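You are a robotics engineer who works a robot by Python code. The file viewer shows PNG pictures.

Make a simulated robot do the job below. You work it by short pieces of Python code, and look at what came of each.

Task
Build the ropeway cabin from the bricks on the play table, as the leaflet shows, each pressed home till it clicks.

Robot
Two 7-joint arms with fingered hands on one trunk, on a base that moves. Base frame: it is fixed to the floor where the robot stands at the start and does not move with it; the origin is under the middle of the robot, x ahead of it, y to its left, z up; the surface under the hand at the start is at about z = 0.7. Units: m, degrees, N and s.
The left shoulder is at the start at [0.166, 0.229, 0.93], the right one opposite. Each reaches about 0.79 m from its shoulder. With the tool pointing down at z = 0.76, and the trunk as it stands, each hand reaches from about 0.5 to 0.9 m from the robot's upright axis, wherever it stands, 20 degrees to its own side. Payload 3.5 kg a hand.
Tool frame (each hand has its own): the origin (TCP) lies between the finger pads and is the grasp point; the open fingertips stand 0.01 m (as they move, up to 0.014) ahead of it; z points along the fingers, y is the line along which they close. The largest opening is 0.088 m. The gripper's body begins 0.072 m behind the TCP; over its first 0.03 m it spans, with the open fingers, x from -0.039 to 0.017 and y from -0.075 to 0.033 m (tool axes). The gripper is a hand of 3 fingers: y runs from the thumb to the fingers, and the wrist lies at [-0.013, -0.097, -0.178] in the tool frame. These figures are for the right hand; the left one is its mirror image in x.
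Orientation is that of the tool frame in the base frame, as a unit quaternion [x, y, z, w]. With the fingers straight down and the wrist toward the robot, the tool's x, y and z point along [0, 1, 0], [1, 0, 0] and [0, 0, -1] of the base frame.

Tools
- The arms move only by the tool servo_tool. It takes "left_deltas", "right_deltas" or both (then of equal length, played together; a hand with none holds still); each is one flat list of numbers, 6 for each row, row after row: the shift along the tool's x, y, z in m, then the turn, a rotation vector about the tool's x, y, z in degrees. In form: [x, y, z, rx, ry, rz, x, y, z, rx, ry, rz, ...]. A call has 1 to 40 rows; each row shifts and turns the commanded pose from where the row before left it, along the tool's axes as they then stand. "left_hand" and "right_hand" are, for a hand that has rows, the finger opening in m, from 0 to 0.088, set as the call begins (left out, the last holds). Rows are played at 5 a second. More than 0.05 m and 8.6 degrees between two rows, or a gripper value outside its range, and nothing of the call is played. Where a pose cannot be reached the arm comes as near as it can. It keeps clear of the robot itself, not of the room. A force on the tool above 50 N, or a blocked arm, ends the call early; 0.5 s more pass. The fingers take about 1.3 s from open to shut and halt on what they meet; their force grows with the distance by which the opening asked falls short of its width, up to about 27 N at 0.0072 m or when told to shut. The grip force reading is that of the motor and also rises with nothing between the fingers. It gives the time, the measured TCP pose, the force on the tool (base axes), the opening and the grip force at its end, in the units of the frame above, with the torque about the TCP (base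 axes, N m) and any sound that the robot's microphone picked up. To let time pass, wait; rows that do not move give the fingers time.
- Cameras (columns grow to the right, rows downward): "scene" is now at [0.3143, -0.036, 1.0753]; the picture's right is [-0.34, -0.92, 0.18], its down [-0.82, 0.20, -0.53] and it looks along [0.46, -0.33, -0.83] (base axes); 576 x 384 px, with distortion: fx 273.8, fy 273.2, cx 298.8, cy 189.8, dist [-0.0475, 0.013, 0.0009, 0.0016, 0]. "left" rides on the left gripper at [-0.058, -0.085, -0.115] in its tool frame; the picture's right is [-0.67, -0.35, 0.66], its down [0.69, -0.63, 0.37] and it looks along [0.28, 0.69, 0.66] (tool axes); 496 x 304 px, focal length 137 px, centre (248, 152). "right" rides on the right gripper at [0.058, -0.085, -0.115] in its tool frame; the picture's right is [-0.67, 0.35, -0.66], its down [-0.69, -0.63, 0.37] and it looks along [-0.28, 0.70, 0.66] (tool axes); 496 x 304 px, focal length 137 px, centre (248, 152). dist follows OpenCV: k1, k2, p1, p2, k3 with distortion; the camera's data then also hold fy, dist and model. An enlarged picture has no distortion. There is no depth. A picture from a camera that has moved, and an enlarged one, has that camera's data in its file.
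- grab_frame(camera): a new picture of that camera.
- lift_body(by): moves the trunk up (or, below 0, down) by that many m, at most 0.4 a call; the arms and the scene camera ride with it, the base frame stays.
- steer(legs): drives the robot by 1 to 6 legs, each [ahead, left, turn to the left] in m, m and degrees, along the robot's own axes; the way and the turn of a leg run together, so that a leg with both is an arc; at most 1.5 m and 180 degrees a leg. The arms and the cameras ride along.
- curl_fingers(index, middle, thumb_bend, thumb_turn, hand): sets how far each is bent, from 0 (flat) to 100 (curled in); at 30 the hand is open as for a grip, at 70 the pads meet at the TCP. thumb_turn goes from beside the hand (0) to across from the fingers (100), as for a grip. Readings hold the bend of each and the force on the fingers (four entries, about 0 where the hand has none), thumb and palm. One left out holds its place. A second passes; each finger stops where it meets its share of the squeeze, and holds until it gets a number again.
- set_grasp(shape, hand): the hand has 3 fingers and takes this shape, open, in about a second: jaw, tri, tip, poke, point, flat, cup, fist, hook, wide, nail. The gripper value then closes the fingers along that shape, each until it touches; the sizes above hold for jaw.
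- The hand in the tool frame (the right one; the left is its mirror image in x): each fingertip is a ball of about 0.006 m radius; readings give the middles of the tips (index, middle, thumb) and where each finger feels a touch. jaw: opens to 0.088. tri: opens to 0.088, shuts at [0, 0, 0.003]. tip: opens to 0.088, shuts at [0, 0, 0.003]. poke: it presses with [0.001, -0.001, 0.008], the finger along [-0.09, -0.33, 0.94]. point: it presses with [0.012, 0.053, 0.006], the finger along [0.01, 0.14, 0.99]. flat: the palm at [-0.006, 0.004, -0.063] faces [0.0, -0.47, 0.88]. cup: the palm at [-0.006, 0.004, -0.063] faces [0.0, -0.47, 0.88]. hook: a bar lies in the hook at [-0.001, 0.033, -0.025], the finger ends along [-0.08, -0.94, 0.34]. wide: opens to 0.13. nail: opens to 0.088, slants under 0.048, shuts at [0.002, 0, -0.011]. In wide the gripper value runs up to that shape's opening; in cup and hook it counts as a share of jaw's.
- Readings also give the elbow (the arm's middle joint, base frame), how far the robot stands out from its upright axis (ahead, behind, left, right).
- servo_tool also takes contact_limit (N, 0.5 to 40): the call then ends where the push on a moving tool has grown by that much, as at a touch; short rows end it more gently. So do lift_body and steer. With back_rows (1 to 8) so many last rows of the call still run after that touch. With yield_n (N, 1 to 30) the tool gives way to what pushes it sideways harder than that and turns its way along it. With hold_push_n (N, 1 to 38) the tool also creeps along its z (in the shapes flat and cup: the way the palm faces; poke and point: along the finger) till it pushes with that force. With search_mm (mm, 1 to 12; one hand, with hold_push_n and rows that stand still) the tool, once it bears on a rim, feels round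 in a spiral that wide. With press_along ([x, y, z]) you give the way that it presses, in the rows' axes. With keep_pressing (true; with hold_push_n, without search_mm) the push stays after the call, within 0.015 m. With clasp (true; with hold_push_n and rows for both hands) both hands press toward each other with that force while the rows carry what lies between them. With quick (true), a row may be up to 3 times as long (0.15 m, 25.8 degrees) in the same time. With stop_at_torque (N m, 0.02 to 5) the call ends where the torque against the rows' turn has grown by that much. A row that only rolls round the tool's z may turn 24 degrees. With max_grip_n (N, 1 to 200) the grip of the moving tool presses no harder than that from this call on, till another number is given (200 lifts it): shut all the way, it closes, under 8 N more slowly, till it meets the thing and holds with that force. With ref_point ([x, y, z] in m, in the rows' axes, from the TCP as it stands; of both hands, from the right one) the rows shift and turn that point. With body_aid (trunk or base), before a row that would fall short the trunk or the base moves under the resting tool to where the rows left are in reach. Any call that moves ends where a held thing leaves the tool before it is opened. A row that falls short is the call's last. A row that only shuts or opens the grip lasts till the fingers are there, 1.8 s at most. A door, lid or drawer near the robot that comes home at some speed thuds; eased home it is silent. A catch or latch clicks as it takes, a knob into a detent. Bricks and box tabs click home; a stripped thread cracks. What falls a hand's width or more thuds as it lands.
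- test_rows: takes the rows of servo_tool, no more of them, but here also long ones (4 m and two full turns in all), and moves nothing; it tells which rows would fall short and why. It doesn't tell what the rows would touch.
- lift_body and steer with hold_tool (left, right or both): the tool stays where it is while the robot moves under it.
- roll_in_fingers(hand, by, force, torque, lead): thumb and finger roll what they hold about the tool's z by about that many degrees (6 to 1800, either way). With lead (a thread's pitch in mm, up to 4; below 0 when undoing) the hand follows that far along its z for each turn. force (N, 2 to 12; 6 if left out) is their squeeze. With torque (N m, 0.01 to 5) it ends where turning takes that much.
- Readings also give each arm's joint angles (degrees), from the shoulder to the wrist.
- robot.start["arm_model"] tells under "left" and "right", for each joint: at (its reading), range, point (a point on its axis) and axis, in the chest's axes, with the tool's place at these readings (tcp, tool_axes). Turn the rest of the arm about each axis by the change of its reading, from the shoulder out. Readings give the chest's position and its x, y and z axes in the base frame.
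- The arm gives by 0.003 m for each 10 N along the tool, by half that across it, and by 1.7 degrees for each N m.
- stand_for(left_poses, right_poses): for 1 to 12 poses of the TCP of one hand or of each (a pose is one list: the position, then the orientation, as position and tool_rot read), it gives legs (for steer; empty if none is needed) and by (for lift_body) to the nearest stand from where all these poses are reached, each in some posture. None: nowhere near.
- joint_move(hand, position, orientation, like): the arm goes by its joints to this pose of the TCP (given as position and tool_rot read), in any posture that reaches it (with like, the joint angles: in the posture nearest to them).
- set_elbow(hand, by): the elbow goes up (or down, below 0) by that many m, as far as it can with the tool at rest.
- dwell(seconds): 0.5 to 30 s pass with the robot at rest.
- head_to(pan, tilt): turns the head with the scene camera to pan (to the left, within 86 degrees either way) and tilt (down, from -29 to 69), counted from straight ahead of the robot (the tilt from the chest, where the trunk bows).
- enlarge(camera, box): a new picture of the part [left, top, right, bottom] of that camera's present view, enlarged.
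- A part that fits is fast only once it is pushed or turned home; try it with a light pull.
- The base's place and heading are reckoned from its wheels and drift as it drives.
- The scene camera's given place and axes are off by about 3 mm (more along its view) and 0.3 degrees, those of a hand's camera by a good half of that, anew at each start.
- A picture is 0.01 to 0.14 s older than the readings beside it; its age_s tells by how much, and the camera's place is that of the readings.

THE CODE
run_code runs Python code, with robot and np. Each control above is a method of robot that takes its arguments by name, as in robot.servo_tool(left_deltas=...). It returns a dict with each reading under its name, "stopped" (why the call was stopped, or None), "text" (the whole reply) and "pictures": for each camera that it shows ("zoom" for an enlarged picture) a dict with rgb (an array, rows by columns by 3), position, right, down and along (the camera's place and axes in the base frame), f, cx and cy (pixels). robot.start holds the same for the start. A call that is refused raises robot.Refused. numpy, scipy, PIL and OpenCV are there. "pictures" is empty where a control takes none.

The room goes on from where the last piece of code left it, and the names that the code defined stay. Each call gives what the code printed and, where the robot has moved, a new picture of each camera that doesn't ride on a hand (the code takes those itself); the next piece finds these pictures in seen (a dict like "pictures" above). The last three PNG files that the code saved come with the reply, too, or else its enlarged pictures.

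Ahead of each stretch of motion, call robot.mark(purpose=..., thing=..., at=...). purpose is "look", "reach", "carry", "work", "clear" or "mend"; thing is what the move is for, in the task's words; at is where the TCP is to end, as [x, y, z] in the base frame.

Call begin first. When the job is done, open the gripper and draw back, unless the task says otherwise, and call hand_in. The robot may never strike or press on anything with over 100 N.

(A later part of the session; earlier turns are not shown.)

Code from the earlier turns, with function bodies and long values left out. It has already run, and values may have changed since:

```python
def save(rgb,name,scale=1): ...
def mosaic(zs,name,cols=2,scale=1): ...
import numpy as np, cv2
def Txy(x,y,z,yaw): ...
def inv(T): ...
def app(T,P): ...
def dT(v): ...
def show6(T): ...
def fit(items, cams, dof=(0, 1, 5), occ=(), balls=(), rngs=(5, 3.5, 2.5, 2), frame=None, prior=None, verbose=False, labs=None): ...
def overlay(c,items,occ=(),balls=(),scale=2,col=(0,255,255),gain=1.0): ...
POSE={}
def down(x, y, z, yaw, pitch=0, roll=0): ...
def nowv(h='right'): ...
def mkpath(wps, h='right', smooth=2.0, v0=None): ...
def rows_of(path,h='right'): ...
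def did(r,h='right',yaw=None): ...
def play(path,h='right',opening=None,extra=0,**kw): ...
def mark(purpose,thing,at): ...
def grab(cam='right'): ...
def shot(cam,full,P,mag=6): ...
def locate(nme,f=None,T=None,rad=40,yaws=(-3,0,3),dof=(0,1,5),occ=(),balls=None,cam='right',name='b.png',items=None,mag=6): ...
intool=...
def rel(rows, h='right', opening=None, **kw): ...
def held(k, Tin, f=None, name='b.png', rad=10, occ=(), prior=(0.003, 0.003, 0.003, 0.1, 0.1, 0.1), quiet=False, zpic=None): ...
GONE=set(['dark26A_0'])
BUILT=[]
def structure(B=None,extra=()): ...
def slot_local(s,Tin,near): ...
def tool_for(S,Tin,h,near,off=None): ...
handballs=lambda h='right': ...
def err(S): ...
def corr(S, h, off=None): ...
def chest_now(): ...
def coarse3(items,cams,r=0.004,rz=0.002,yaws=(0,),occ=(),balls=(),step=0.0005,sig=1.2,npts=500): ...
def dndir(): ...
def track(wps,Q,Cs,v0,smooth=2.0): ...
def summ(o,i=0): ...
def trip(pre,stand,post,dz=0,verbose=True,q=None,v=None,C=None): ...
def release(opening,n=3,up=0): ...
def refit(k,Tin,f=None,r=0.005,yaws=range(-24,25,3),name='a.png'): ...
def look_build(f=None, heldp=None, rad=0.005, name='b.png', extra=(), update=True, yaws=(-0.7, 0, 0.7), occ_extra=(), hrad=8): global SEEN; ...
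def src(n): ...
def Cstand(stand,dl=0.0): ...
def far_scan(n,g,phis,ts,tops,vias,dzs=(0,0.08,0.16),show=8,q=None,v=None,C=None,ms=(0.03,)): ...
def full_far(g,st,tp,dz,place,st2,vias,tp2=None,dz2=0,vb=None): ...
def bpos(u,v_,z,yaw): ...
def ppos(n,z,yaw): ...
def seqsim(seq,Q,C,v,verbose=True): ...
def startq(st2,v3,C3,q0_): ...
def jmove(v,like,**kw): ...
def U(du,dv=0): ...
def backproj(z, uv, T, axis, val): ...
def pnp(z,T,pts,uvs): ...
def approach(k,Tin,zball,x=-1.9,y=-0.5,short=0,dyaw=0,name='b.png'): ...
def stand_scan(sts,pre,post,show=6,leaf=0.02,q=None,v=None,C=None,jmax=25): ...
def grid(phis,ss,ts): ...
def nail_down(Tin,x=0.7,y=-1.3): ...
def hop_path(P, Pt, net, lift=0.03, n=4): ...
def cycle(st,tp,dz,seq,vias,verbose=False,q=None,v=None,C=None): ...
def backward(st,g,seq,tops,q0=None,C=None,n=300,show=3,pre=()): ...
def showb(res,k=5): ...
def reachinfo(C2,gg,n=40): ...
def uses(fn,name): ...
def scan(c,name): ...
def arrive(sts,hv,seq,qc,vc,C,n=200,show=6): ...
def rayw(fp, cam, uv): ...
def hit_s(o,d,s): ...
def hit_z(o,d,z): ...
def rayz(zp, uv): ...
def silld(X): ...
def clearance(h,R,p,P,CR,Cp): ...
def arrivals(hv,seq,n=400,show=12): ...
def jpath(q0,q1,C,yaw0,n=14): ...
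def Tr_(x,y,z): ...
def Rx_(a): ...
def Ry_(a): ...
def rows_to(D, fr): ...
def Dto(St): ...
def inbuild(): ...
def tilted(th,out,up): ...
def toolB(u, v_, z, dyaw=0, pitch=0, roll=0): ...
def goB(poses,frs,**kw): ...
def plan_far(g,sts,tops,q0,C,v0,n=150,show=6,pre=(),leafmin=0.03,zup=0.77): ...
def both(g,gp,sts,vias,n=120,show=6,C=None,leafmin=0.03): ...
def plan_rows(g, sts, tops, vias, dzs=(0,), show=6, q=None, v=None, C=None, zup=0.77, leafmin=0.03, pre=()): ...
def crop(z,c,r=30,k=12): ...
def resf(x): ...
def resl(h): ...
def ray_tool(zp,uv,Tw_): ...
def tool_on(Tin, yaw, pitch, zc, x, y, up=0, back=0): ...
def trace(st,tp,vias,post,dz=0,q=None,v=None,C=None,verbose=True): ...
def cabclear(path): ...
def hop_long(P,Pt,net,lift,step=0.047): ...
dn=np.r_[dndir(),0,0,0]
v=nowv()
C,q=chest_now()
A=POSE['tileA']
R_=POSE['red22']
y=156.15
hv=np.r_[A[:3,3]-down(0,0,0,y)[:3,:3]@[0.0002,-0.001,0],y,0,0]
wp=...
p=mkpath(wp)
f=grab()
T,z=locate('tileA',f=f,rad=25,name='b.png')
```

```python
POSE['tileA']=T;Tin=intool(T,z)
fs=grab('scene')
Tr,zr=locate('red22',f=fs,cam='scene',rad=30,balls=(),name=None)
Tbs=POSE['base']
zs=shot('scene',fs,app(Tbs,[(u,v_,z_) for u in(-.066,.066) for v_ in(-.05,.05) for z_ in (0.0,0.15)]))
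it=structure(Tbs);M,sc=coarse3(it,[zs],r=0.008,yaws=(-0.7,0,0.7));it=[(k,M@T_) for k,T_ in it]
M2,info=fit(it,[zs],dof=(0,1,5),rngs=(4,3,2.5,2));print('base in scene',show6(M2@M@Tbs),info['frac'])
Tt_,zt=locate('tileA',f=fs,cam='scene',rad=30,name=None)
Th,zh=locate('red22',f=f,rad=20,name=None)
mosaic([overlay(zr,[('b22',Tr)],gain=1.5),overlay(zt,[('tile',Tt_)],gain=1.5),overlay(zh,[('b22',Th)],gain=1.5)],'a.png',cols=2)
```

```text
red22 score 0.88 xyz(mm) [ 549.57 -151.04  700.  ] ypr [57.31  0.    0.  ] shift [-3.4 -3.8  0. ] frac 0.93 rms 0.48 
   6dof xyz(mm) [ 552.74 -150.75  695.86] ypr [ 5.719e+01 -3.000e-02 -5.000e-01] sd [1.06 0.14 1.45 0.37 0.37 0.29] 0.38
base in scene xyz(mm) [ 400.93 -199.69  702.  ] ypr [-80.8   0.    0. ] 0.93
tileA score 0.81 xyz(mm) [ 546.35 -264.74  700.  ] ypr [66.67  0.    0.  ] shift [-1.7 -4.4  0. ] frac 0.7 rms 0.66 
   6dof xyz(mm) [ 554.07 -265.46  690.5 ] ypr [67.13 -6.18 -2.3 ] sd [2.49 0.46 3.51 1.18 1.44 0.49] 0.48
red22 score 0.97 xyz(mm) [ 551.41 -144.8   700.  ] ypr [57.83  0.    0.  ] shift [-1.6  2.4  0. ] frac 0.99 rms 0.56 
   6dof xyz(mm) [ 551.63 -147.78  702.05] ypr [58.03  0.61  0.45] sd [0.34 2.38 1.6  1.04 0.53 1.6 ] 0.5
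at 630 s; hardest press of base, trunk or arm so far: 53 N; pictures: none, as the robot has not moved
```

```python
d=np.array([Tin[0,3]*1000-0.2,Tin[1,3]*1000+1.0,Tin[2,3]*1000-13])
r=rel([d*0.2,d*0.3,d*0.3,d*0.2],opening=0.042)
f=grab();T,z=locate('tileA',f=f,rad=15,name='b.png');POSE['tileA']=T;Tin=intool(T,z);print(show6(Tin))
```

```text
t=633.2 stop=None | tcp [ 547.  -260.2  711.6] ypr [156.5    0.45  -0.25] | F [0.1, 0.3, 0.3] M [-0.02, -0.01, -0.01] | open 0.0423 grip 0.1 ff [0.0, 0.0, 0.0, 0.0, 0.1, 0.0]
   q [58.1, 56.9, -57.7, 72.5, 141.1, -100.6, -78.5] elbow [0.4614, -0.4827, 0.9796] clear [0.142, 0.058, 0.226] chest [0.0238, -0.2295, 1.0892] tips [[0.0001, 0.0266, -0.0117], [-0.0078, -0.003, -0.0396], [0.0007, -0.0271, -0.0105]]
   * right joints allow a turn about the tool's z of : [80.0, -150.0]
   * hardest press of base, trunk or arm so far : 53 N
   * stops so far : 1
tileA score 0.77 xyz(mm) [ 547.88 -261.47  700.  ] ypr [66.04  0.    0.  ] shift [-0.1 -1.2  0. ] frac 0.89 rms 0.58 
   6dof xyz(mm) [ 547.37 -260.66  698.9 ] ypr [66.02 -0.72  0.41] sd [0.32 0.44 0.69 0.6  0.55 0.28] 0.5
xyz(mm) [ 1.51 -1.96 11.94] ypr [-179.59   -0.37 -179.71]
at 633 s; hardest press of base, trunk or arm so far: 53 N; pictures: scene, b.png
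```

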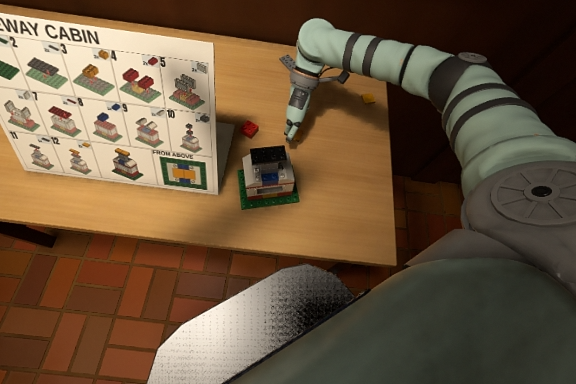

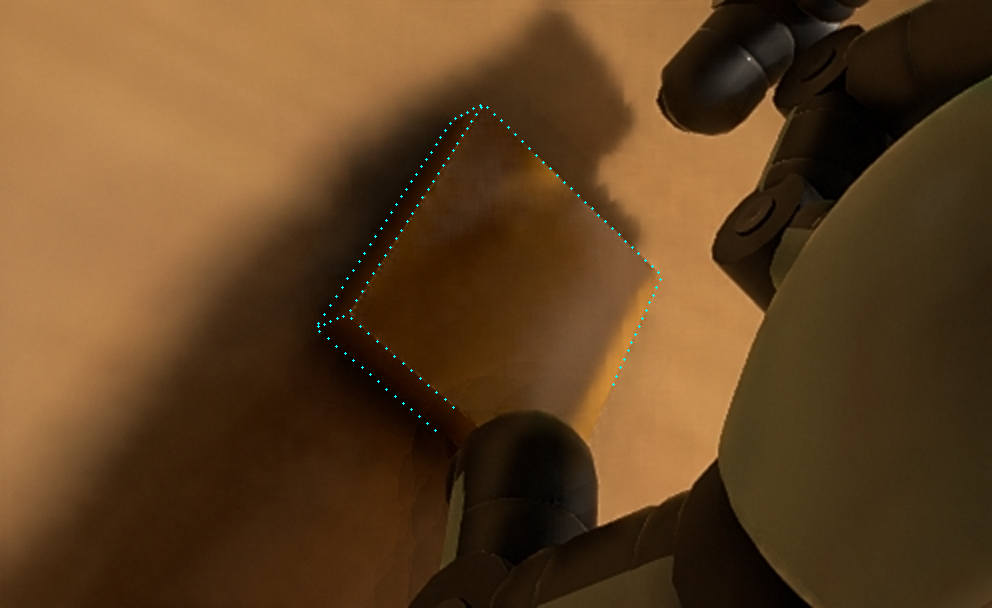

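```python
Tin[:3,3]=[0.0012,-0.0016,0.0124]
r=nail_down(Tin,x=0.3,y=-1.0)
v=nowv();e=v+np.array([0.0033,0.114,0,14.5,0,0])
hp=[]
for k,z_ in ((0,0.011),(0.12,0.028),(0.48,0.040),(0.86,0.040),(1,0.032),(1,0.027)):
    w=v+(e-v)*k;w[2]=v[2]+z_;hp.append(w)
rw=rows_of(hp)
mark('carry','first yellow tile',hp[-1][:3])
r=rel([(0,0,0)]*3,opening=0,max_grip_n=4,hold_push_n=3)
r=did(robot.servo_tool(right_deltas=rw),'right')
if r['right_ft_force'][2]<2: r=rel([(0,0,1.5)]*4,contact_limit=1.2)
f=grab()
Tb=Txy(0.5512,-0.146,0.7235,80.5)
T,z=locate('tileA',f=f,T=Tb,rad=20,name=None)
save(overlay(z,[('tile',z['fit6'])],(),handballs(),gain=1.8)['rgb'],'a.png')
r=robot.enlarge(camera='scene',box=[215,100,285,150]);save(r['pictures']['zoom']['rgb'],'b.png')
```

```text
t=633.8 stop=None | tcp [ 546.7 -262.   696.6] ypr [156.41   0.35  -0.32] | F [-0.3, -0.2, -0.2] M [0.0, 0.03, 0.0] | open 0.0418 grip 0.0 ff [0.0, 0.1, 0.0, 0.0, 0.0, 0.0]
   q [57.1, 55.5, -57.6, 70.3, 140.0, -100.1, -80.3] elbow [0.458, -0.4831, 0.9724] clear [0.148, 0.043, 0.224] chest [0.0239, -0.2296, 1.0892] tips [[0.0001, 0.0266, -0.0117], [-0.0078, -0.003, -0.0396], [0.0016, -0.0278, -0.0117]]
   * right joints allow a turn about the tool's z of : [80.0, -150.0]
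   * hardest press of base, trunk or arm so far : 53 N
   * stops so far : 1
t=634.9 stop=stopped in row 3 (right hand): the force on the tool changed by as much as was asked; the commanded pose now lies on the row's line, as far along as the tool got | tcp [ 545.8 -262.6  696.1] ypr [156.41   0.29  -0.22] | F [-0.2, 0.1, 1.4] M [0.03, 0.03, -0.03] | open 0.0415 grip 0.1 ff [1.4, 0.0, 0.1, 0.1, 0.0, 0.0]
   q [57.0, 55.4, -57.6, 70.2, 139.8, -100.0, -80.4] elbow [0.4587, -0.4801, 0.9751] clear [0.148, 0.042, 0.223] chest [0.0235, -0.2296, 1.0893] tips [[0.0001, 0.0271, -0.0105], [-0.0078, -0.003, -0.0396], [0.0016, -0.0278, -0.0117]]
   * right_touch : [[0.0028, 0.0256, -0.004], None, None]
   * right joints allow a turn about the tool's z of : [80.0, -150.0]
   * hardest press of base, trunk or arm so far : 53 N
   * stops so far : 1
   * stopped in row 3 (right hand) : the force on the tool changed by as much as was asked; the commanded pose now lies on the row's line, as far along as the tool got
t=636.9 stop=None | tcp [ 547.2 -262.3  695. ] ypr [156.5    0.29  -0.22] | F [0.1, -0.7, 2.7] M [-0.01, 0.01, 0.03] | open 0.0264 grip 4.1 ff [7.4, 0.0, 0.0, 0.1, 4.9, 0.1]
   q [57.0, 55.2, -57.6, 69.9, 139.8, -100.1, -80.5] elbow [0.4575, -0.4807, 0.9695] clear [0.149, 0.041, 0.223] chest [0.0233, -0.2296, 1.0893] tips [[0.0011, 0.0182, -0.011], [-0.008, -0.0026, -0.046], [0.002, -0.0224, -0.0112]]
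   * left_mean force : [-0.1, 0.09, 0.05]
   * right_mean force : [0.97, -0.15, 3.88]
   * right_touch : [[0.0023, 0.0149, -0.008], None, [0.0022, -0.0167, -0.0095]]
   * right joints allow a turn about the tool's z of : [80.0, -150.0]
   * hardest press of base, trunk or arm so far : 53 N
   * stops so far : 1
t=638.5 stop=None | tcp [ 548.8 -145.8  723.3] ypr [ 1.7097e+02  1.4000e-01 -3.3000e-01] | F [0.5, 0.8, 4.3] M [-0.01, 0.04, -0.03] | open 0.0249 grip 3.9 ff [7.9, 0.0, 0.0, 0.1, 8.0, 0.0]
   q [72.2, 35.5, -61.6, 49.4, 143.2, -114.8, -80.9] elbow [0.4648, -0.3523, 0.9788] clear [0.064, 0.069, 0.189] chest [0.0232, -0.2291, 1.0894] tips [[0.0016, 0.0179, -0.0099], [-0.0085, -0.0018, -0.0459], [0.0016, -0.0208, -0.0115]]
   * right_touch : [[-0.0003, 0.0143, -0.0066], None, [-0.0018, -0.0172, -0.0049]]
   * right joints allow a turn about the tool's z of : [250.0, -140.0]
   * hardest press of base, trunk or arm so far : 53 N
   * stops so far : 1
tileA score 1.01 xyz(mm) [ 550.22 -146.48  723.5 ] ypr [82.84  0.    0.  ] shift [-1.  -0.5  0. ] frac 0.97 rms 0.73 
   6dof xyz(mm) [ 549.66 -145.78  722.69] ypr [ 8.282e+01 -1.630e+00 -5.000e-02] sd [0.47 0.38 0.71 0.53 0.68 0.29] 0.51
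at 638 s; hardest press of base, trunk or arm so far: 53 N; pictures: scene, a.png, b.png
```

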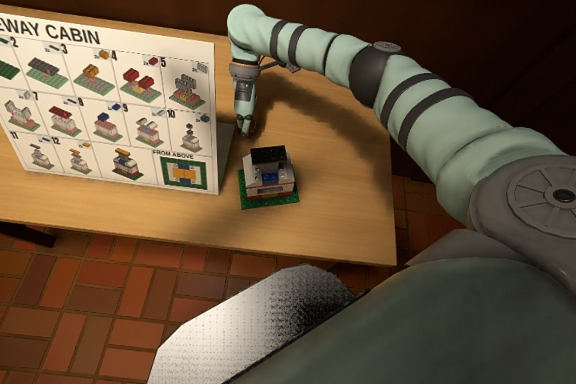

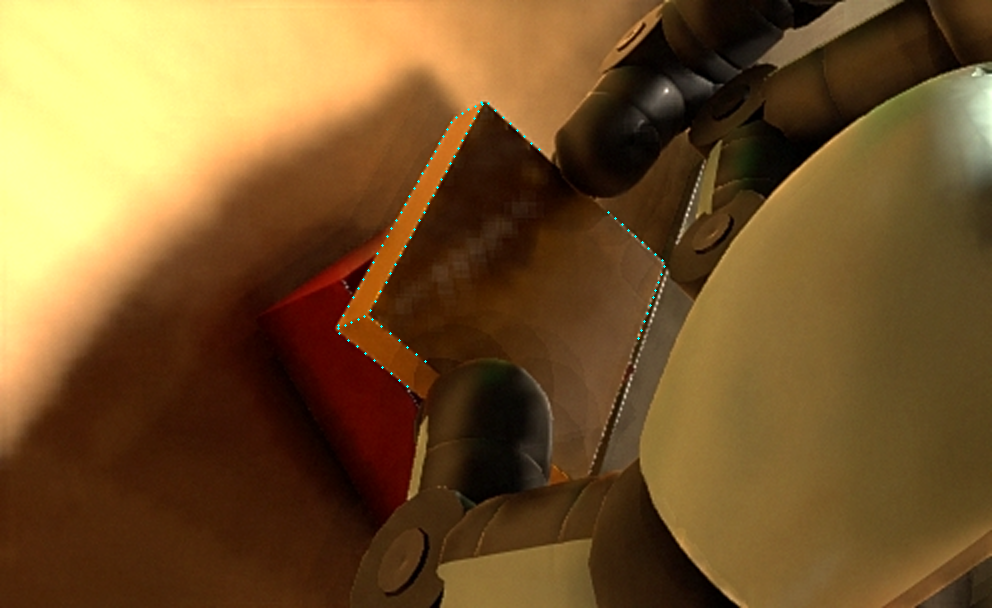

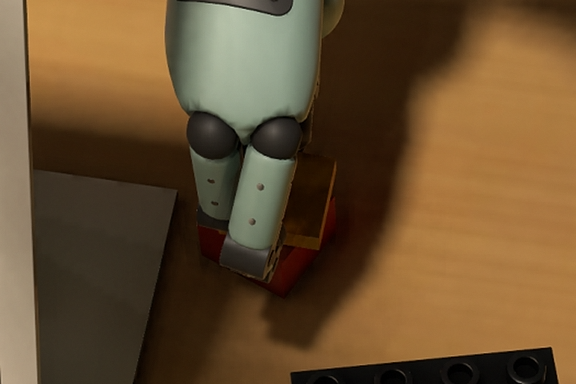

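```python
POSE['tileA']=T
mark('reach','first yellow tile',nowv()[:3]+[0,0,0.007])
r=rel([(0,0,0)]*2+[(0,0,-2),(0.8,0,-10,0,0,0.7),(0.8,0,-13,0,0,0.8),(0,0,-5)],opening=0.044)
robot.set_grasp(shape='jaw',hand='right')
f=grab();T,z=locate('tileA',f=f,rad=15,name='b.png');POSE['tileA']=T;Tin=intool(z['fit6'],z);print(show6(Tin),show6(intool(T,z)))
Tr,z2=locate('red22',f=f,rad=12,occ=[('tile',z['fit6'])],name=None)
```

```text
t=641.4 stop=None | tcp [ 549.8 -148.   752.6] ypr [169.92   0.22  -0.26] | F [-0.6, 0.0, 0.2] M [-0.04, -0.02, -0.04] | open 0.0432 grip 0.0 ff [0.0, 0.0, 0.1, 0.0, 0.0, 0.0]
   q [73.2, 39.4, -61.1, 55.6, 145.8, -115.6, -75.5] elbow [0.471, -0.3693, 0.9943] clear [0.052, 0.099, 0.196] chest [0.0239, -0.2289, 1.0892] tips [[-0.0004, 0.0276, -0.0111], [-0.0083, -0.0028, -0.0396], [0.0002, -0.0298, -0.0115]]
   * right joints allow a turn about the tool's z of : [200.0, -150.0]
   * hardest press of base, trunk or arm so far : 53 N
   * stops so far : 1
tileA score 1.07 xyz(mm) [ 550.45 -145.43  723.5 ] ypr [82.35  0.    0.  ] shift [0.2 1.  0. ] frac 0.98 rms 0.63 
   6dof xyz(mm) [ 550.05 -145.03  722.83] ypr [82.58 -0.71  1.02] sd [0.29 0.29 0.61 0.53 0.53 0.24] 0.51
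xyz(mm) [-4.07 -0.57 30.53] ypr [ 177.15    0.35 -178.86] xyz(mm) [-3.75 -1.04 29.86] ypr [ 177.38   -0.36 -179.89]
red22 score 0.44 xyz(mm) [ 555.02 -144.    700.  ] ypr [56.62  0.    0.  ] shift [2.1 3.2 0. ] frac 0.47 rms 0.85 
   6dof xyz(mm) [ 555.61 -144.81  701.72] ypr [56.25  1.39 -0.16] sd [0.37 0.47 1.09 0.82 0.8  0.56] 0.79
at 642 s; hardest press of base, trunk or arm so far: 53 N; pictures: scene, b.png
```

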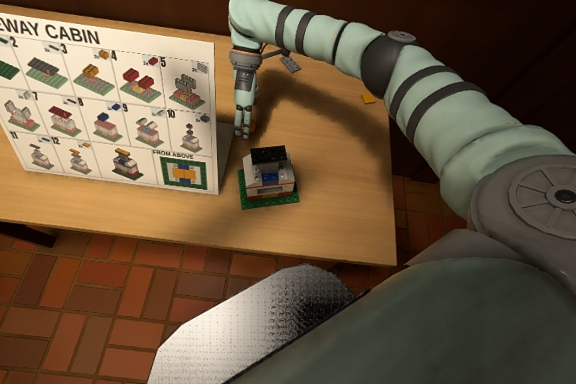

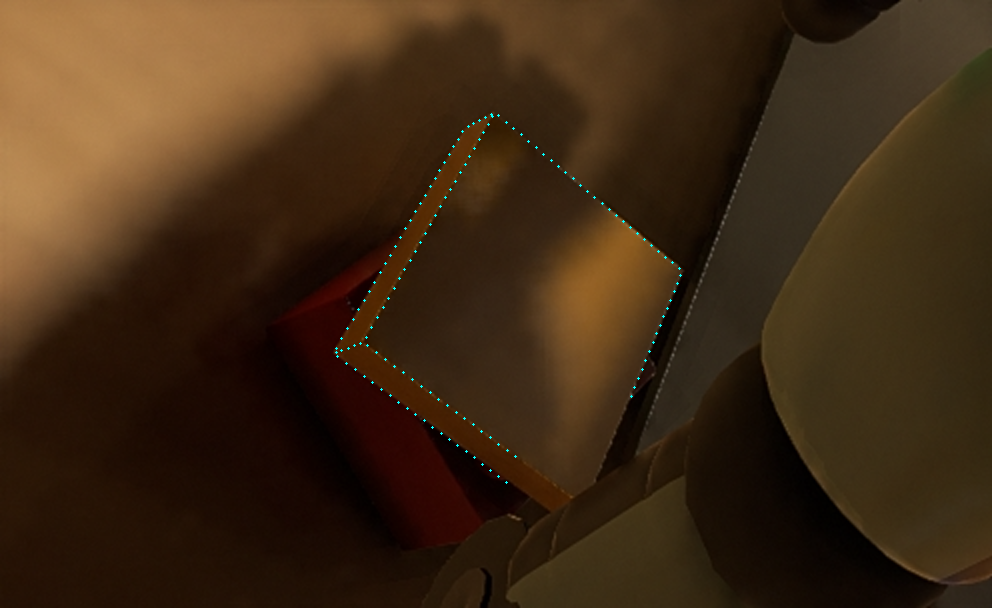

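```python
d=np.array([-3.9+1.9,-0.8+0.8,30.2-6.8,0,0,-2.7])
r=rel([d*[0.4,0.4,0.15,0,0,0.4],d*[0.4,0.4,0.3,0,0,0.4],d*[0.2,0.2,0.35,0,0,0.2],d*[0,0,0.2,0,0,0]],opening=0.048)
Tin=inv(dT(np.r_[d[:3]/1000,np.radians(d[3:])]))@Tin
Tin,z=held('tile',Tin)
```

```text
t=643.8 stop=None | tcp [ 550.6 -147.4  728.7] ypr [172.19   0.55  -0.28] | F [0.4, 0.1, 0.4] M [0.04, 0.02, -0.01] | open 0.0486 grip 0.1 ff [0.0, 0.0, 0.0, 0.1, 0.0, 0.0]
   q [72.4, 35.9, -61.0, 50.2, 143.5, -116.2, -80.3] elbow [0.4644, -0.3544, 0.9828] clear [0.063, 0.075, 0.19] chest [0.0238, -0.2289, 1.0892] tips [[0.0048, 0.0291, 0.0027], [-0.0092, 0.0307, 0.0034], [0.0002, -0.0296, 0.002]]
   * right joints allow a turn about the tool's z of : [250.0, -140.0]
   * hardest press of base, trunk or arm so far : 53 N
   * stops so far : 1
held tile xyz(mm) [-2.23 -0.24  6.99] ypr [ 179.73    0.58 -179.3 ] sd [0.33 0.27 0.55 0.41 0.59 0.22] frac 1.04 rms 0.45
at 644 s; hardest press of base, trunk or arm so far: 53 N; pictures: scene, b.png
```

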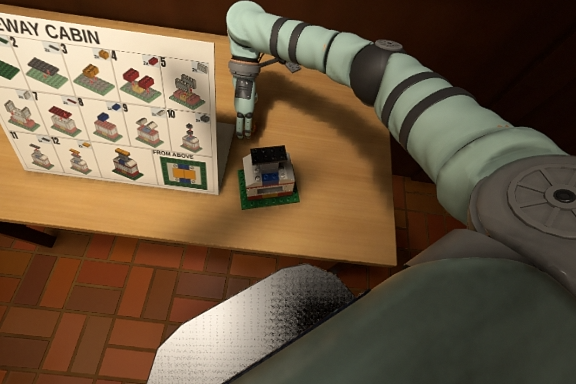

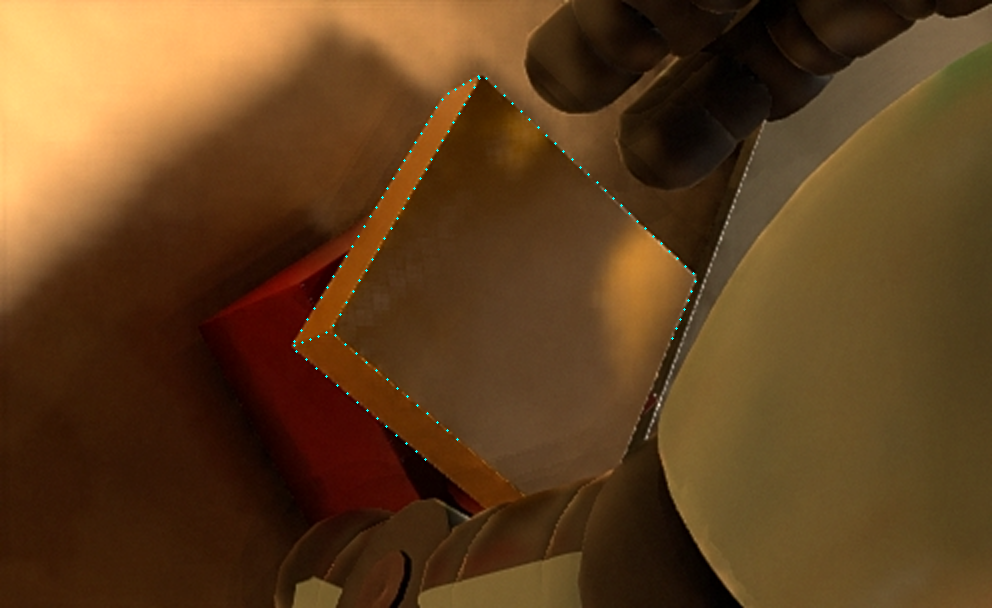

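```python
r=rel([(0,0,0)]*3,opening=0,max_grip_n=10)
Tin,z=held('tile',Tin)
S=slot_local('tL',Tin,189);tv=tool_for(S,Tin,0.015,189);print(tv);tv[4:]=0
v=nowv();C,q=chest_now()
wp=[np.r_[w,0,0] for w in [(v[0],v[1],0.738,v[3]),(0.548,-0.155,0.765,173),(0.52,-0.19,0.83,179),(0.465,-0.195,0.872,185),(tv[0]+0.008,tv[1]-0.001,0.876,tv[3]-0.5)]]+[tv]
o,p=track(wp,q[None],C[None],v);print(len(p),summ(o),cabclear(p).round(3))
```

```text
t=645.6 stop=None | tcp [ 550.6 -147.4  728.6] ypr [172.19   0.55  -0.28] | F [-0.7, -0.1, 0.5] M [0.03, 0.04, 0.0] | open 0.0272 grip 9.7 ff [5.8, 3.6, 0.0, 0.0, 9.4, 0.0]
   q [72.4, 35.9, -61.0, 50.2, 143.4, -116.2, -80.3] elbow [0.4644, -0.3544, 0.9828] clear [0.063, 0.075, 0.19] chest [0.0238, -0.2289, 1.0892] tips [[0.0047, 0.0188, 0.0031], [-0.0087, 0.0195, 0.0028], [-0.0002, -0.0207, 0.0023]]
   * left_mean force : [-0.1, 0.19, 0.1]
   * right_mean force : [0.06, -0.02, 0.01]
   * right_touch : [[0.005, 0.0152, 0.0027], [-0.0089, 0.0153, 0.0038], [0.0006, -0.0163, 0.0023]]
   * right joints allow a turn about the tool's z of : [250.0, -140.0]
   * hardest press of base, trunk or arm so far : 53 N
   * stops so far : 1
held tile xyz(mm) [-2.43 -1.16  6.29] ypr [-178.99    1.85  179.89] sd [0.63 0.49 1.04 0.51 0.92 0.31] frac 1.02 rms 0.51
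[ 3.98637758e-01 -1.84494739e-01  8.62172851e-01  1.90202412e+02
 -1.39240376e-01  1.84999516e+00]
8 err 0.000 leaf 0.031 self 0.192 wall 0.085 mar 4 j4 38 jump 11 q [  76.   55.  -62.  106.  156. -116.  -56.] elbow z 1.04 [ 0.065  0.057  0.05   0.035  0.026 -0.001 -0.011 -0.016]
at 646 s; hardest press of base, trunk or arm so far: 53 N; pictures: scene, b.png
```

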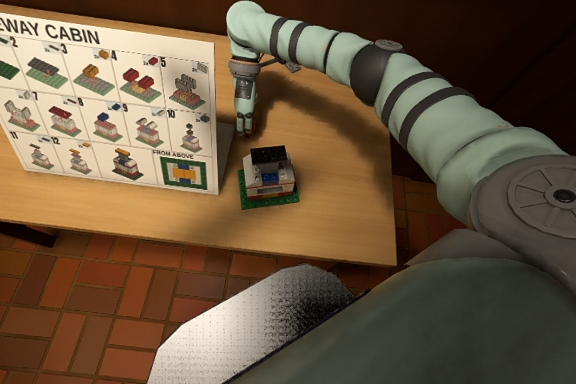

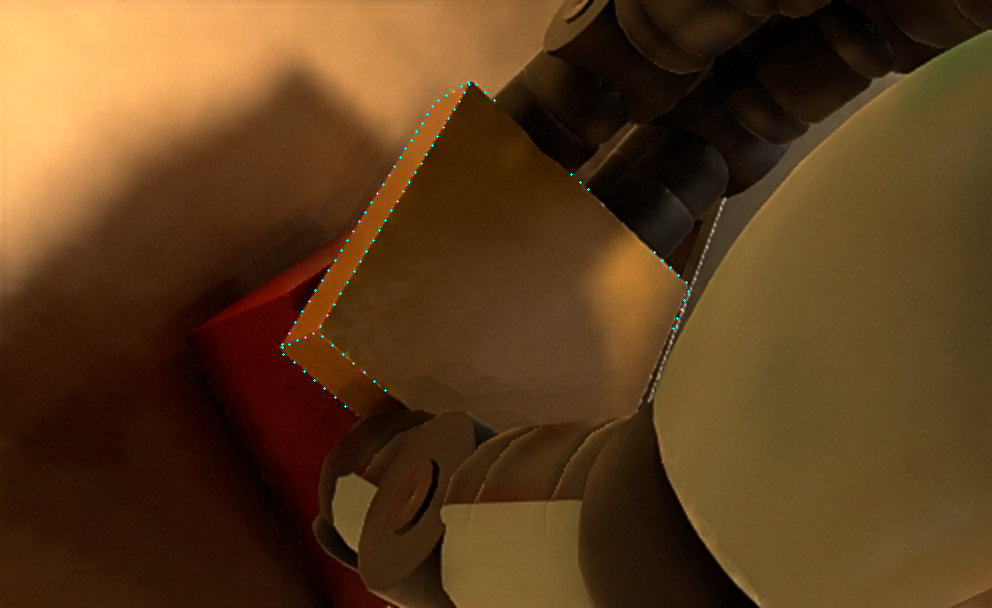

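```python
mark('carry','first yellow tile',[tv[0],tv[1],0.848])
wp=[np.r_[w,0,0] for w in [(v[0],v[1],0.738,v[3]),(0.548,-0.155,0.765,173),(0.52,-0.19,0.83,179),(0.465,-0.195,0.870,185),(tv[0]+0.010,tv[1]-0.001,0.872,tv[3]-0.5)]]+[tv]
p=mkpath(wp);p=[np.r_[v[:2],0.734,v[3],0,0]]+list(p)+[tv] if False else p
r=play(p)
f=grab()
look_build(f,heldp=('tile',Tin),rad=0.006,hrad=4);err(S)
r=robot.enlarge(camera='scene',box=[225,115,305,185]);save(r['pictures']['zoom']['rgb'],'a.png')
```

```text
t=647.7 stop=None | tcp [ 399.5 -183.7  862.3] ypr [ 1.9012e+02 -1.5000e-01 -1.8000e-01] | F [0.7, 0.5, 0.7] M [0.01, 0.0, -0.05] | open 0.0267 grip 9.9 ff [5.7, 3.6, 0.1, 0.0, 9.4, 0.0]
   q [76.2, 55.1, -61.7, 106.5, 156.0, -115.6, -55.6] elbow [0.4855, -0.433, 1.0423] clear [0.043, 0.208, 0.207] chest [0.0235, -0.2292, 1.0892] tips [[0.0039, 0.0178, 0.003], [-0.0087, 0.0195, 0.0028], [-0.0002, -0.0207, 0.0023]]
   * right_touch : [[0.0054, 0.0143, 0.002], [-0.0095, 0.0154, 0.0033], [0.0003, -0.0173, 0.0018]]
   * right joints allow a turn about the tool's z of : [120.0, -170.0]
   * hardest press of base, trunk or arm so far : 53 N
   * stops so far : 1
held tile xyz(mm) [-2.67 -1.03  6.86] ypr [-178.65    0.61  179.01] sd [0.56 0.2  0.72 0.51 0.61 0.22] frac 1.05 rms 0.39
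build score 0.89 xyz(mm) [ 402.3  -196.85  702.24] ypr [-8.073e+01 -1.500e-01 -1.000e-02] moved [0.4 1.  2.2] sd [0.08 0.03 0.14 0.03 0.03 0.04] frac 0.89 rms 0.72
off slot: u 0.62 v -1.38 up 16.27 mm | tilt about u 0.64 about v 0.95 yaw -0.55 deg
at 648 s; hardest press of base, trunk or arm so far: 53 N; pictures: scene, b.png, a.png
```

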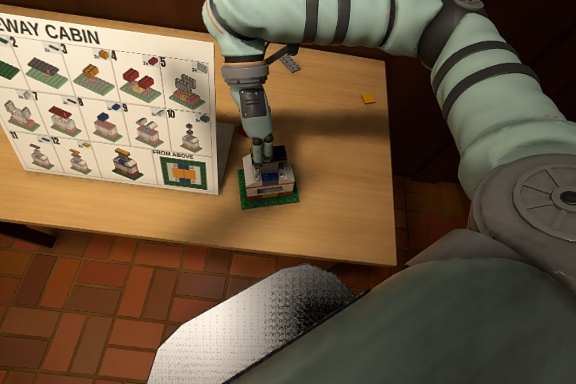

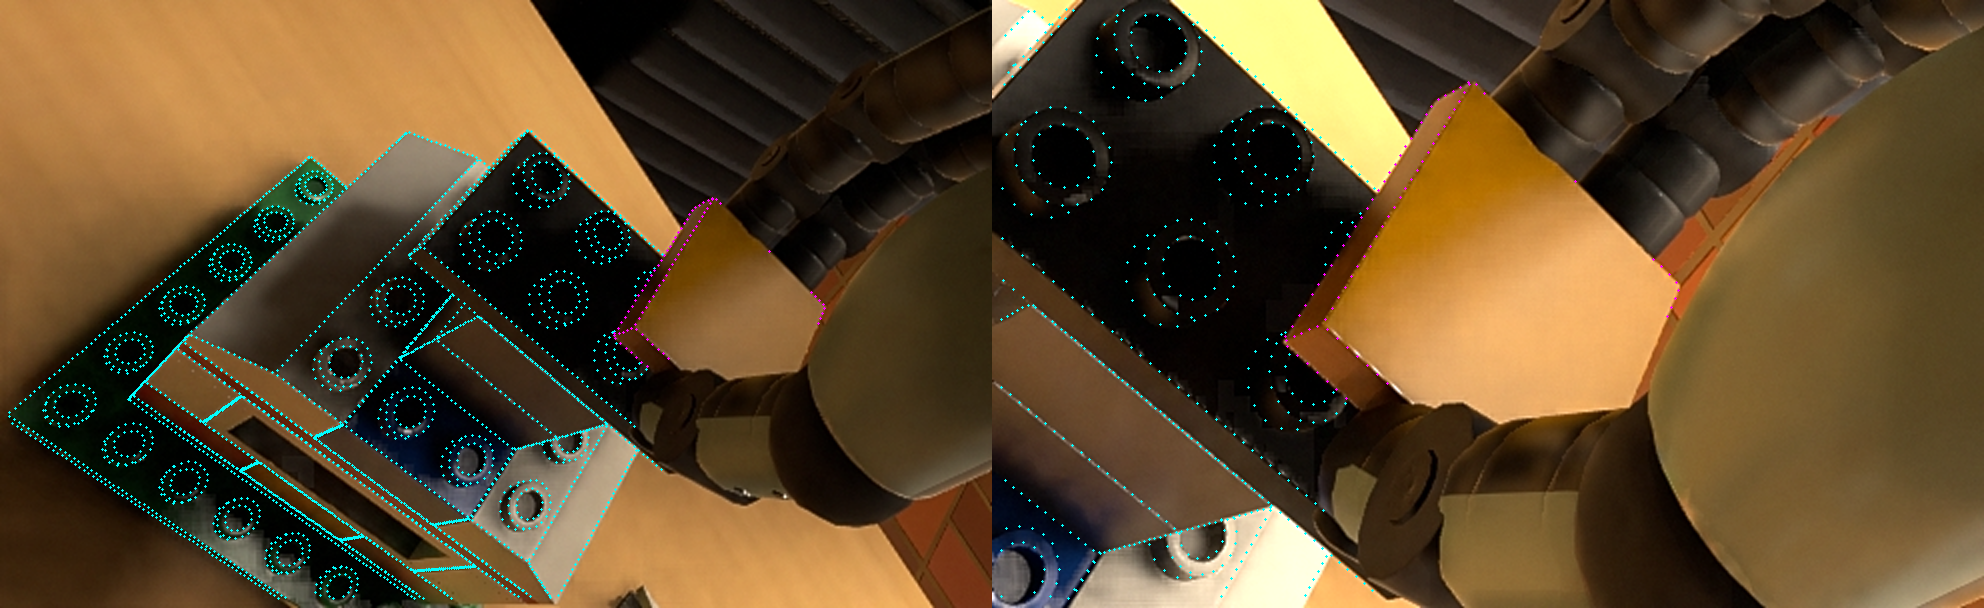

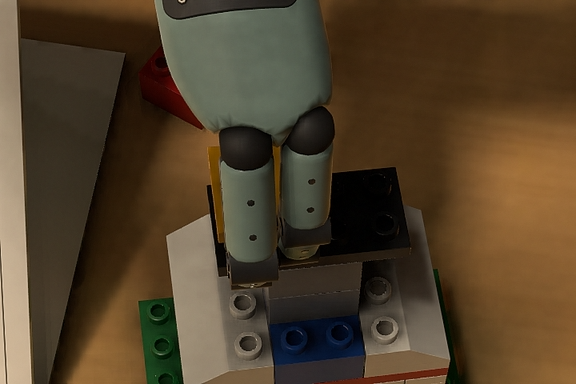

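```python
Tin=SEEN['Tin']
c=corr(S,0.0062);print(c);c[3:5]*=0.0
r=rel([c/2]*2)
look_build(grab(),heldp=('tile',Tin),rad=0.003,hrad=3);err(S)
```

```text
[-0.64373608 -1.54820317 10.01381271 -0.65730994  0.94804035 -0.54507189]
t=648.5 stop=None | tcp [ 399.6 -183.3  852.4] ypr [ 1.9069e+02 -2.3000e-01 -1.1000e-01] | F [0.0, -1.1, -0.4] M [0.0, 0.01, -0.01] | open 0.0266 grip 9.5 ff [6.0, 3.8, 0.0, 0.1, 9.7, 0.1]
   q [75.0, 54.4, -62.0, 105.8, 154.7, -115.6, -56.7] elbow [0.4834, -0.4316, 1.0337] clear [0.034, 0.198, 0.209] chest [0.0236, -0.2291, 1.0892] tips [[0.0056, 0.0179, 0.0028], [-0.0087, 0.0195, 0.0028], [-0.0002, -0.0207, 0.0023]]
   * right_touch : [[0.0048, 0.015, 0.0031], [-0.0093, 0.0151, 0.0028], [-0.0005, -0.0166, 0.0019]]
   * right joints allow a turn about the tool's z of : [120.0, -170.0]
   * hardest press of base, trunk or arm so far : 53 N
   * stops so far : 1
held tile xyz(mm) [-2.74 -1.1   6.8 ] ypr [-179.33    0.54  178.95] sd [0.55 0.2  0.7  0.54 0.6  0.22] frac 1.05 rms 0.38
build score 0.93 xyz(mm) [ 402.46 -197.69  700.02] ypr [-80.71  -0.13   0.09] moved [ 0.2 -0.8  0. ] sd [0.08 0.03 0.14 0.03 0.03 0.04] frac 0.9 rms 0.71
off slot: u 0.46 v -0.88 up 5.65 mm | tilt about u 0.48 about v 0.88 yaw 0.64 deg
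at 648 s; hardest press of base, trunk or arm so far: 53 N; pictures: scene, b.png
```

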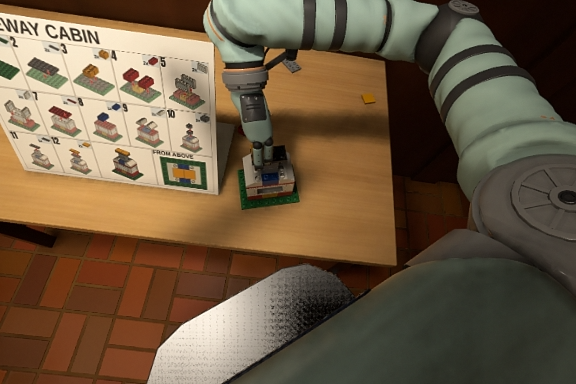

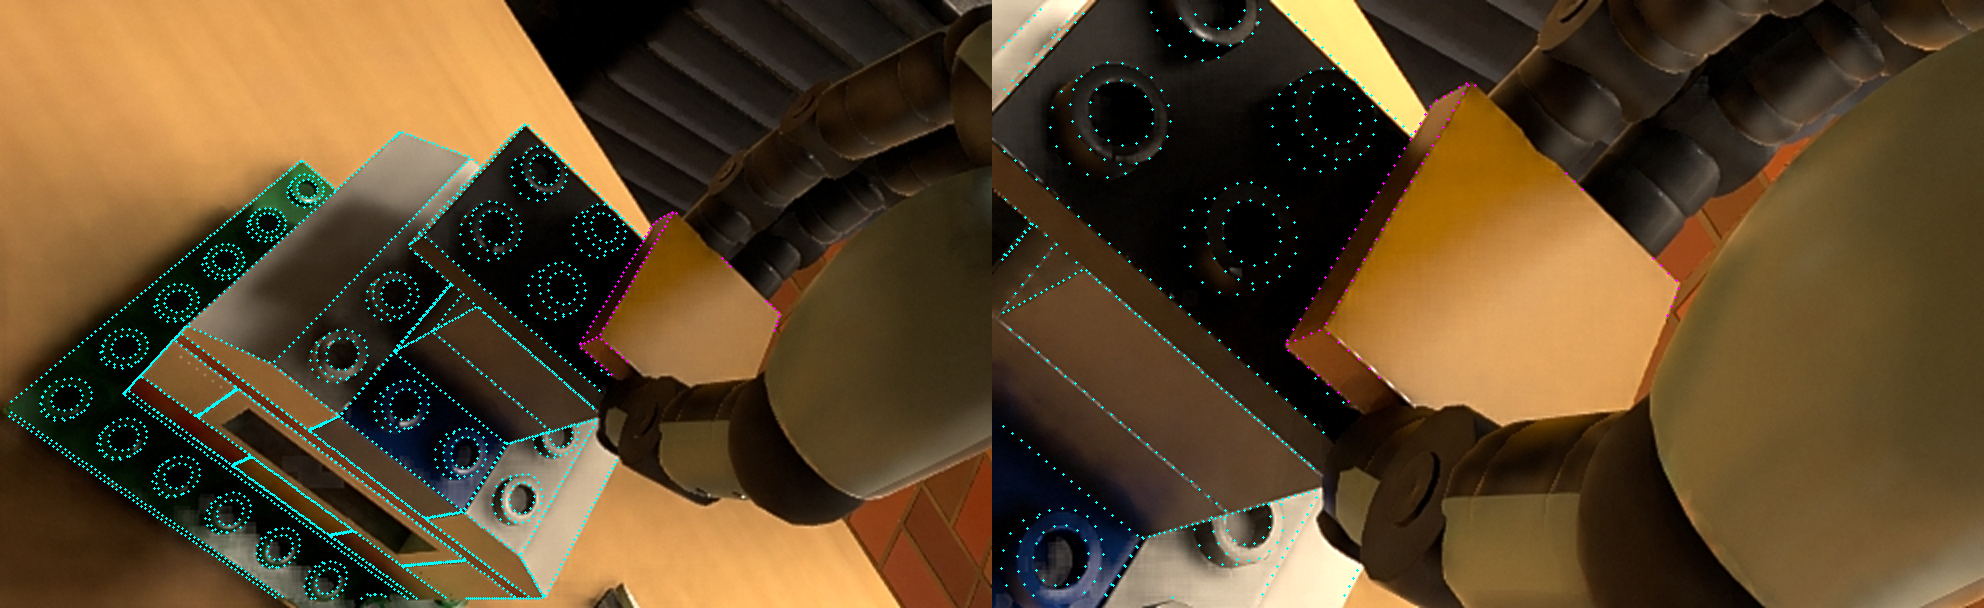

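```python
Tin=SEEN['Tin']
mark('work','first yellow tile',[0.400,-0.183,0.848])
dn=np.r_[dndir(),0,0,0]
c=corr(S,0.0048);print(c);c[3:5]=0;c[5]*=0.7
r=rel([c,dn*1.3,dn*1.3,dn*0.8])
look_build(grab(),heldp=('tile',Tin),rad=0.003,hrad=3);err(S)
```

```text
[-0.54525814 -0.92865051  0.79377135 -0.49985396  0.86228612  0.6561138 ]
t=649.5 stop=None | tcp [ 400.1 -184.2  849.4] ypr [ 1.9069e+02 -2.3000e-01 -1.1000e-01] | F [-0.5, 0.5, 1.5] M [-0.02, 0.04, -0.05] | open 0.0266 grip 9.7 ff [6.0, 3.7, 0.1, 0.0, 9.9, 0.0]
   q [74.7, 54.0, -62.0, 105.2, 154.3, -115.6, -57.1] elbow [0.4858, -0.4306, 1.0334] clear [0.033, 0.195, 0.212] chest [0.0232, -0.2292, 1.0893] tips [[0.0056, 0.0179, 0.0028], [-0.0087, 0.0195, 0.0028], [-0.0002, -0.0207, 0.0023]]
   * right_touch : [[0.0053, 0.0152, 0.0024], [-0.0093, 0.0151, 0.0039], [0.0, -0.0175, 0.0017]]
   * right joints allow a turn about the tool's z of : [120.0, -170.0]
   * hardest press of base, trunk or arm so far : 53 N
   * stops so far : 1
held tile xyz(mm) [-2.73 -1.29  6.27] ypr [-179.05    0.36  178.7 ] sd [0.55 0.2  0.71 0.53 0.57 0.21] frac 1.06 rms 0.33
build score 0.90 xyz(mm) [ 404.75 -197.37  700.5 ] ypr [-80.36  -0.25   0.17] moved [2.3 0.3 0.5] sd [0.08 0.03 0.14 0.03 0.03 0.04] frac 0.89 rms 0.72
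off slot: u -0.47 v -0.34 up 2.99 mm | tilt about u 0.76 about v 0.73 yaw 0.05 deg
at 649 s; hardest press of base, trunk or arm so far: 53 N; pictures: scene, b.png
```

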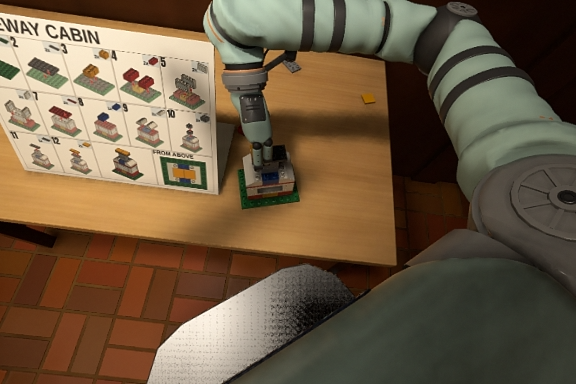

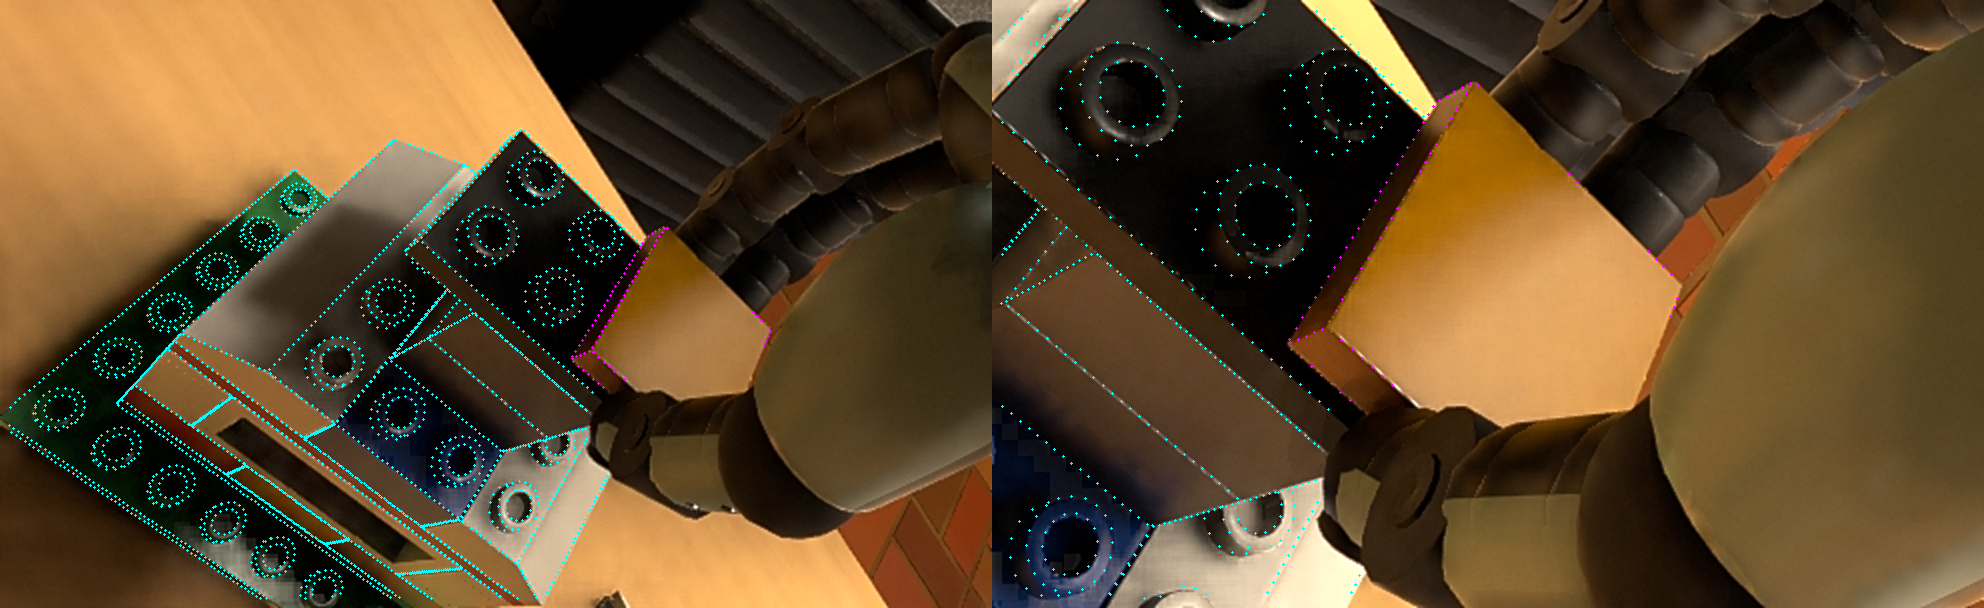

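```python
Tin=SEEN['Tin']
r=release(0.042,n=2)
r=rel([-dn*5,-dn*6+[0,-0.6,0,0,0,0],-dn*2+[0,-0.6,0,0,0,0]])
r=rel([(0,0,0)]*3,opening=0.003,max_grip_n=200)
T0=Tin.copy();T0[2,3]+=0.013;T0[1,3]+=0.0012
look_build(grab(),heldp=('tile',T0),rad=0.003,hrad=6);err(S)
```

```text
t=650.8 stop=None | tcp [ 399.9 -183.4  849.4] ypr [ 1.9069e+02 -2.3000e-01 -1.1000e-01] | F [0.2, -0.3, -0.5] M [0.0, -0.01, 0.01] | open 0.0408 grip 0.0 ff [0.1, 0.1, 0.0, 0.2, 0.0, 0.1]
   q [74.6, 54.0, -62.0, 105.2, 154.2, -115.6, -57.1] elbow [0.484, -0.4291, 1.0352] clear [0.032, 0.195, 0.212] chest [0.0235, -0.2291, 1.0892] tips [[0.0047, 0.027, 0.003], [-0.0092, 0.0269, 0.0032], [0.0, -0.0277, 0.0028]]
   * left_mean force : [-0.15, -0.15, -0.04]
   * right_mean force : [0.11, -0.25, 0.76]
   * right joints allow a turn about the tool's z of : [120.0, -170.0]
   * hardest press of base, trunk or arm so far : 53 N
   * stops so far : 1
t=651.9 stop=None | tcp [ 400.1 -183.5  862.2] ypr [ 1.9069e+02 -3.1000e-01 -1.9000e-01] | F [1.2, 0.2, 0.0] M [-0.03, 0.02, 0.01] | open 0.0409 grip 0.1 ff [0.0, 0.0, 0.0, 0.1, 0.0, 0.1]
   q [76.4, 54.7, -62.0, 105.7, 156.2, -116.1, -56.2] elbow [0.4894, -0.4302, 1.0416] clear [0.042, 0.208, 0.209] chest [0.0236, -0.2291, 1.0892] tips [[0.0047, 0.027, 0.003], [-0.0092, 0.0269, 0.0032], [0.0, -0.0277, 0.0028]]
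   * right joints allow a turn about the tool's z of : [120.0, -170.0]
   * hardest press of base, trunk or arm so far : 53 N
   * stops so far : 1
t=654.0 stop=None | tcp [ 400.1 -183.5  862.2] ypr [ 1.9069e+02 -2.3000e-01 -1.1000e-01] | F [0.2, 0.3, 0.4] M [0.01, -0.01, 0.01] | open 0.0034 grip 0.1 ff [0.1, 0.0, 0.1, 0.0, 0.1, 0.1]
   q [76.3, 54.7, -62.0, 105.7, 156.2, -116.1, -56.2] elbow [0.4894, -0.4302, 1.0416] clear [0.042, 0.208, 0.209] chest [0.0235, -0.2291, 1.0892] tips [[0.005, 0.0082, 0.003], [-0.0086, 0.0085, 0.0024], [0.0, -0.0084, 0.0032]]
   * left_mean force : [-0.07, 0.04, 0.07]
   * right_mean force : [0.13, -0.01, -0.05]
   * right joints allow a turn about the tool's z of : [120.0, -170.0]
   * hardest press of base, trunk or arm so far : 53 N
   * stops so far : 1
held tile xyz(mm) [-2.39 -0.8  18.91] ypr [-178.8     0.98  179.14] sd [0.5  0.19 0.83 0.61 0.66 0.27] frac 1.03 rms 0.49
build score 0.89 xyz(mm) [ 403.63 -196.72  700.16] ypr [-80.42  -0.11   0.2 ] moved [-1.1  0.7  0.2] sd [0.07 0.03 0.14 0.03 0.03 0.04] frac 0.89 rms 0.74
off slot: u -0.58 v -0.50 up 2.59 mm | tilt about u 0.34 about v 1.31 yaw -0.16 deg
at 654 s; hardest press of base, trunk or arm so far: 53 N; pictures: scene, b.png
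```

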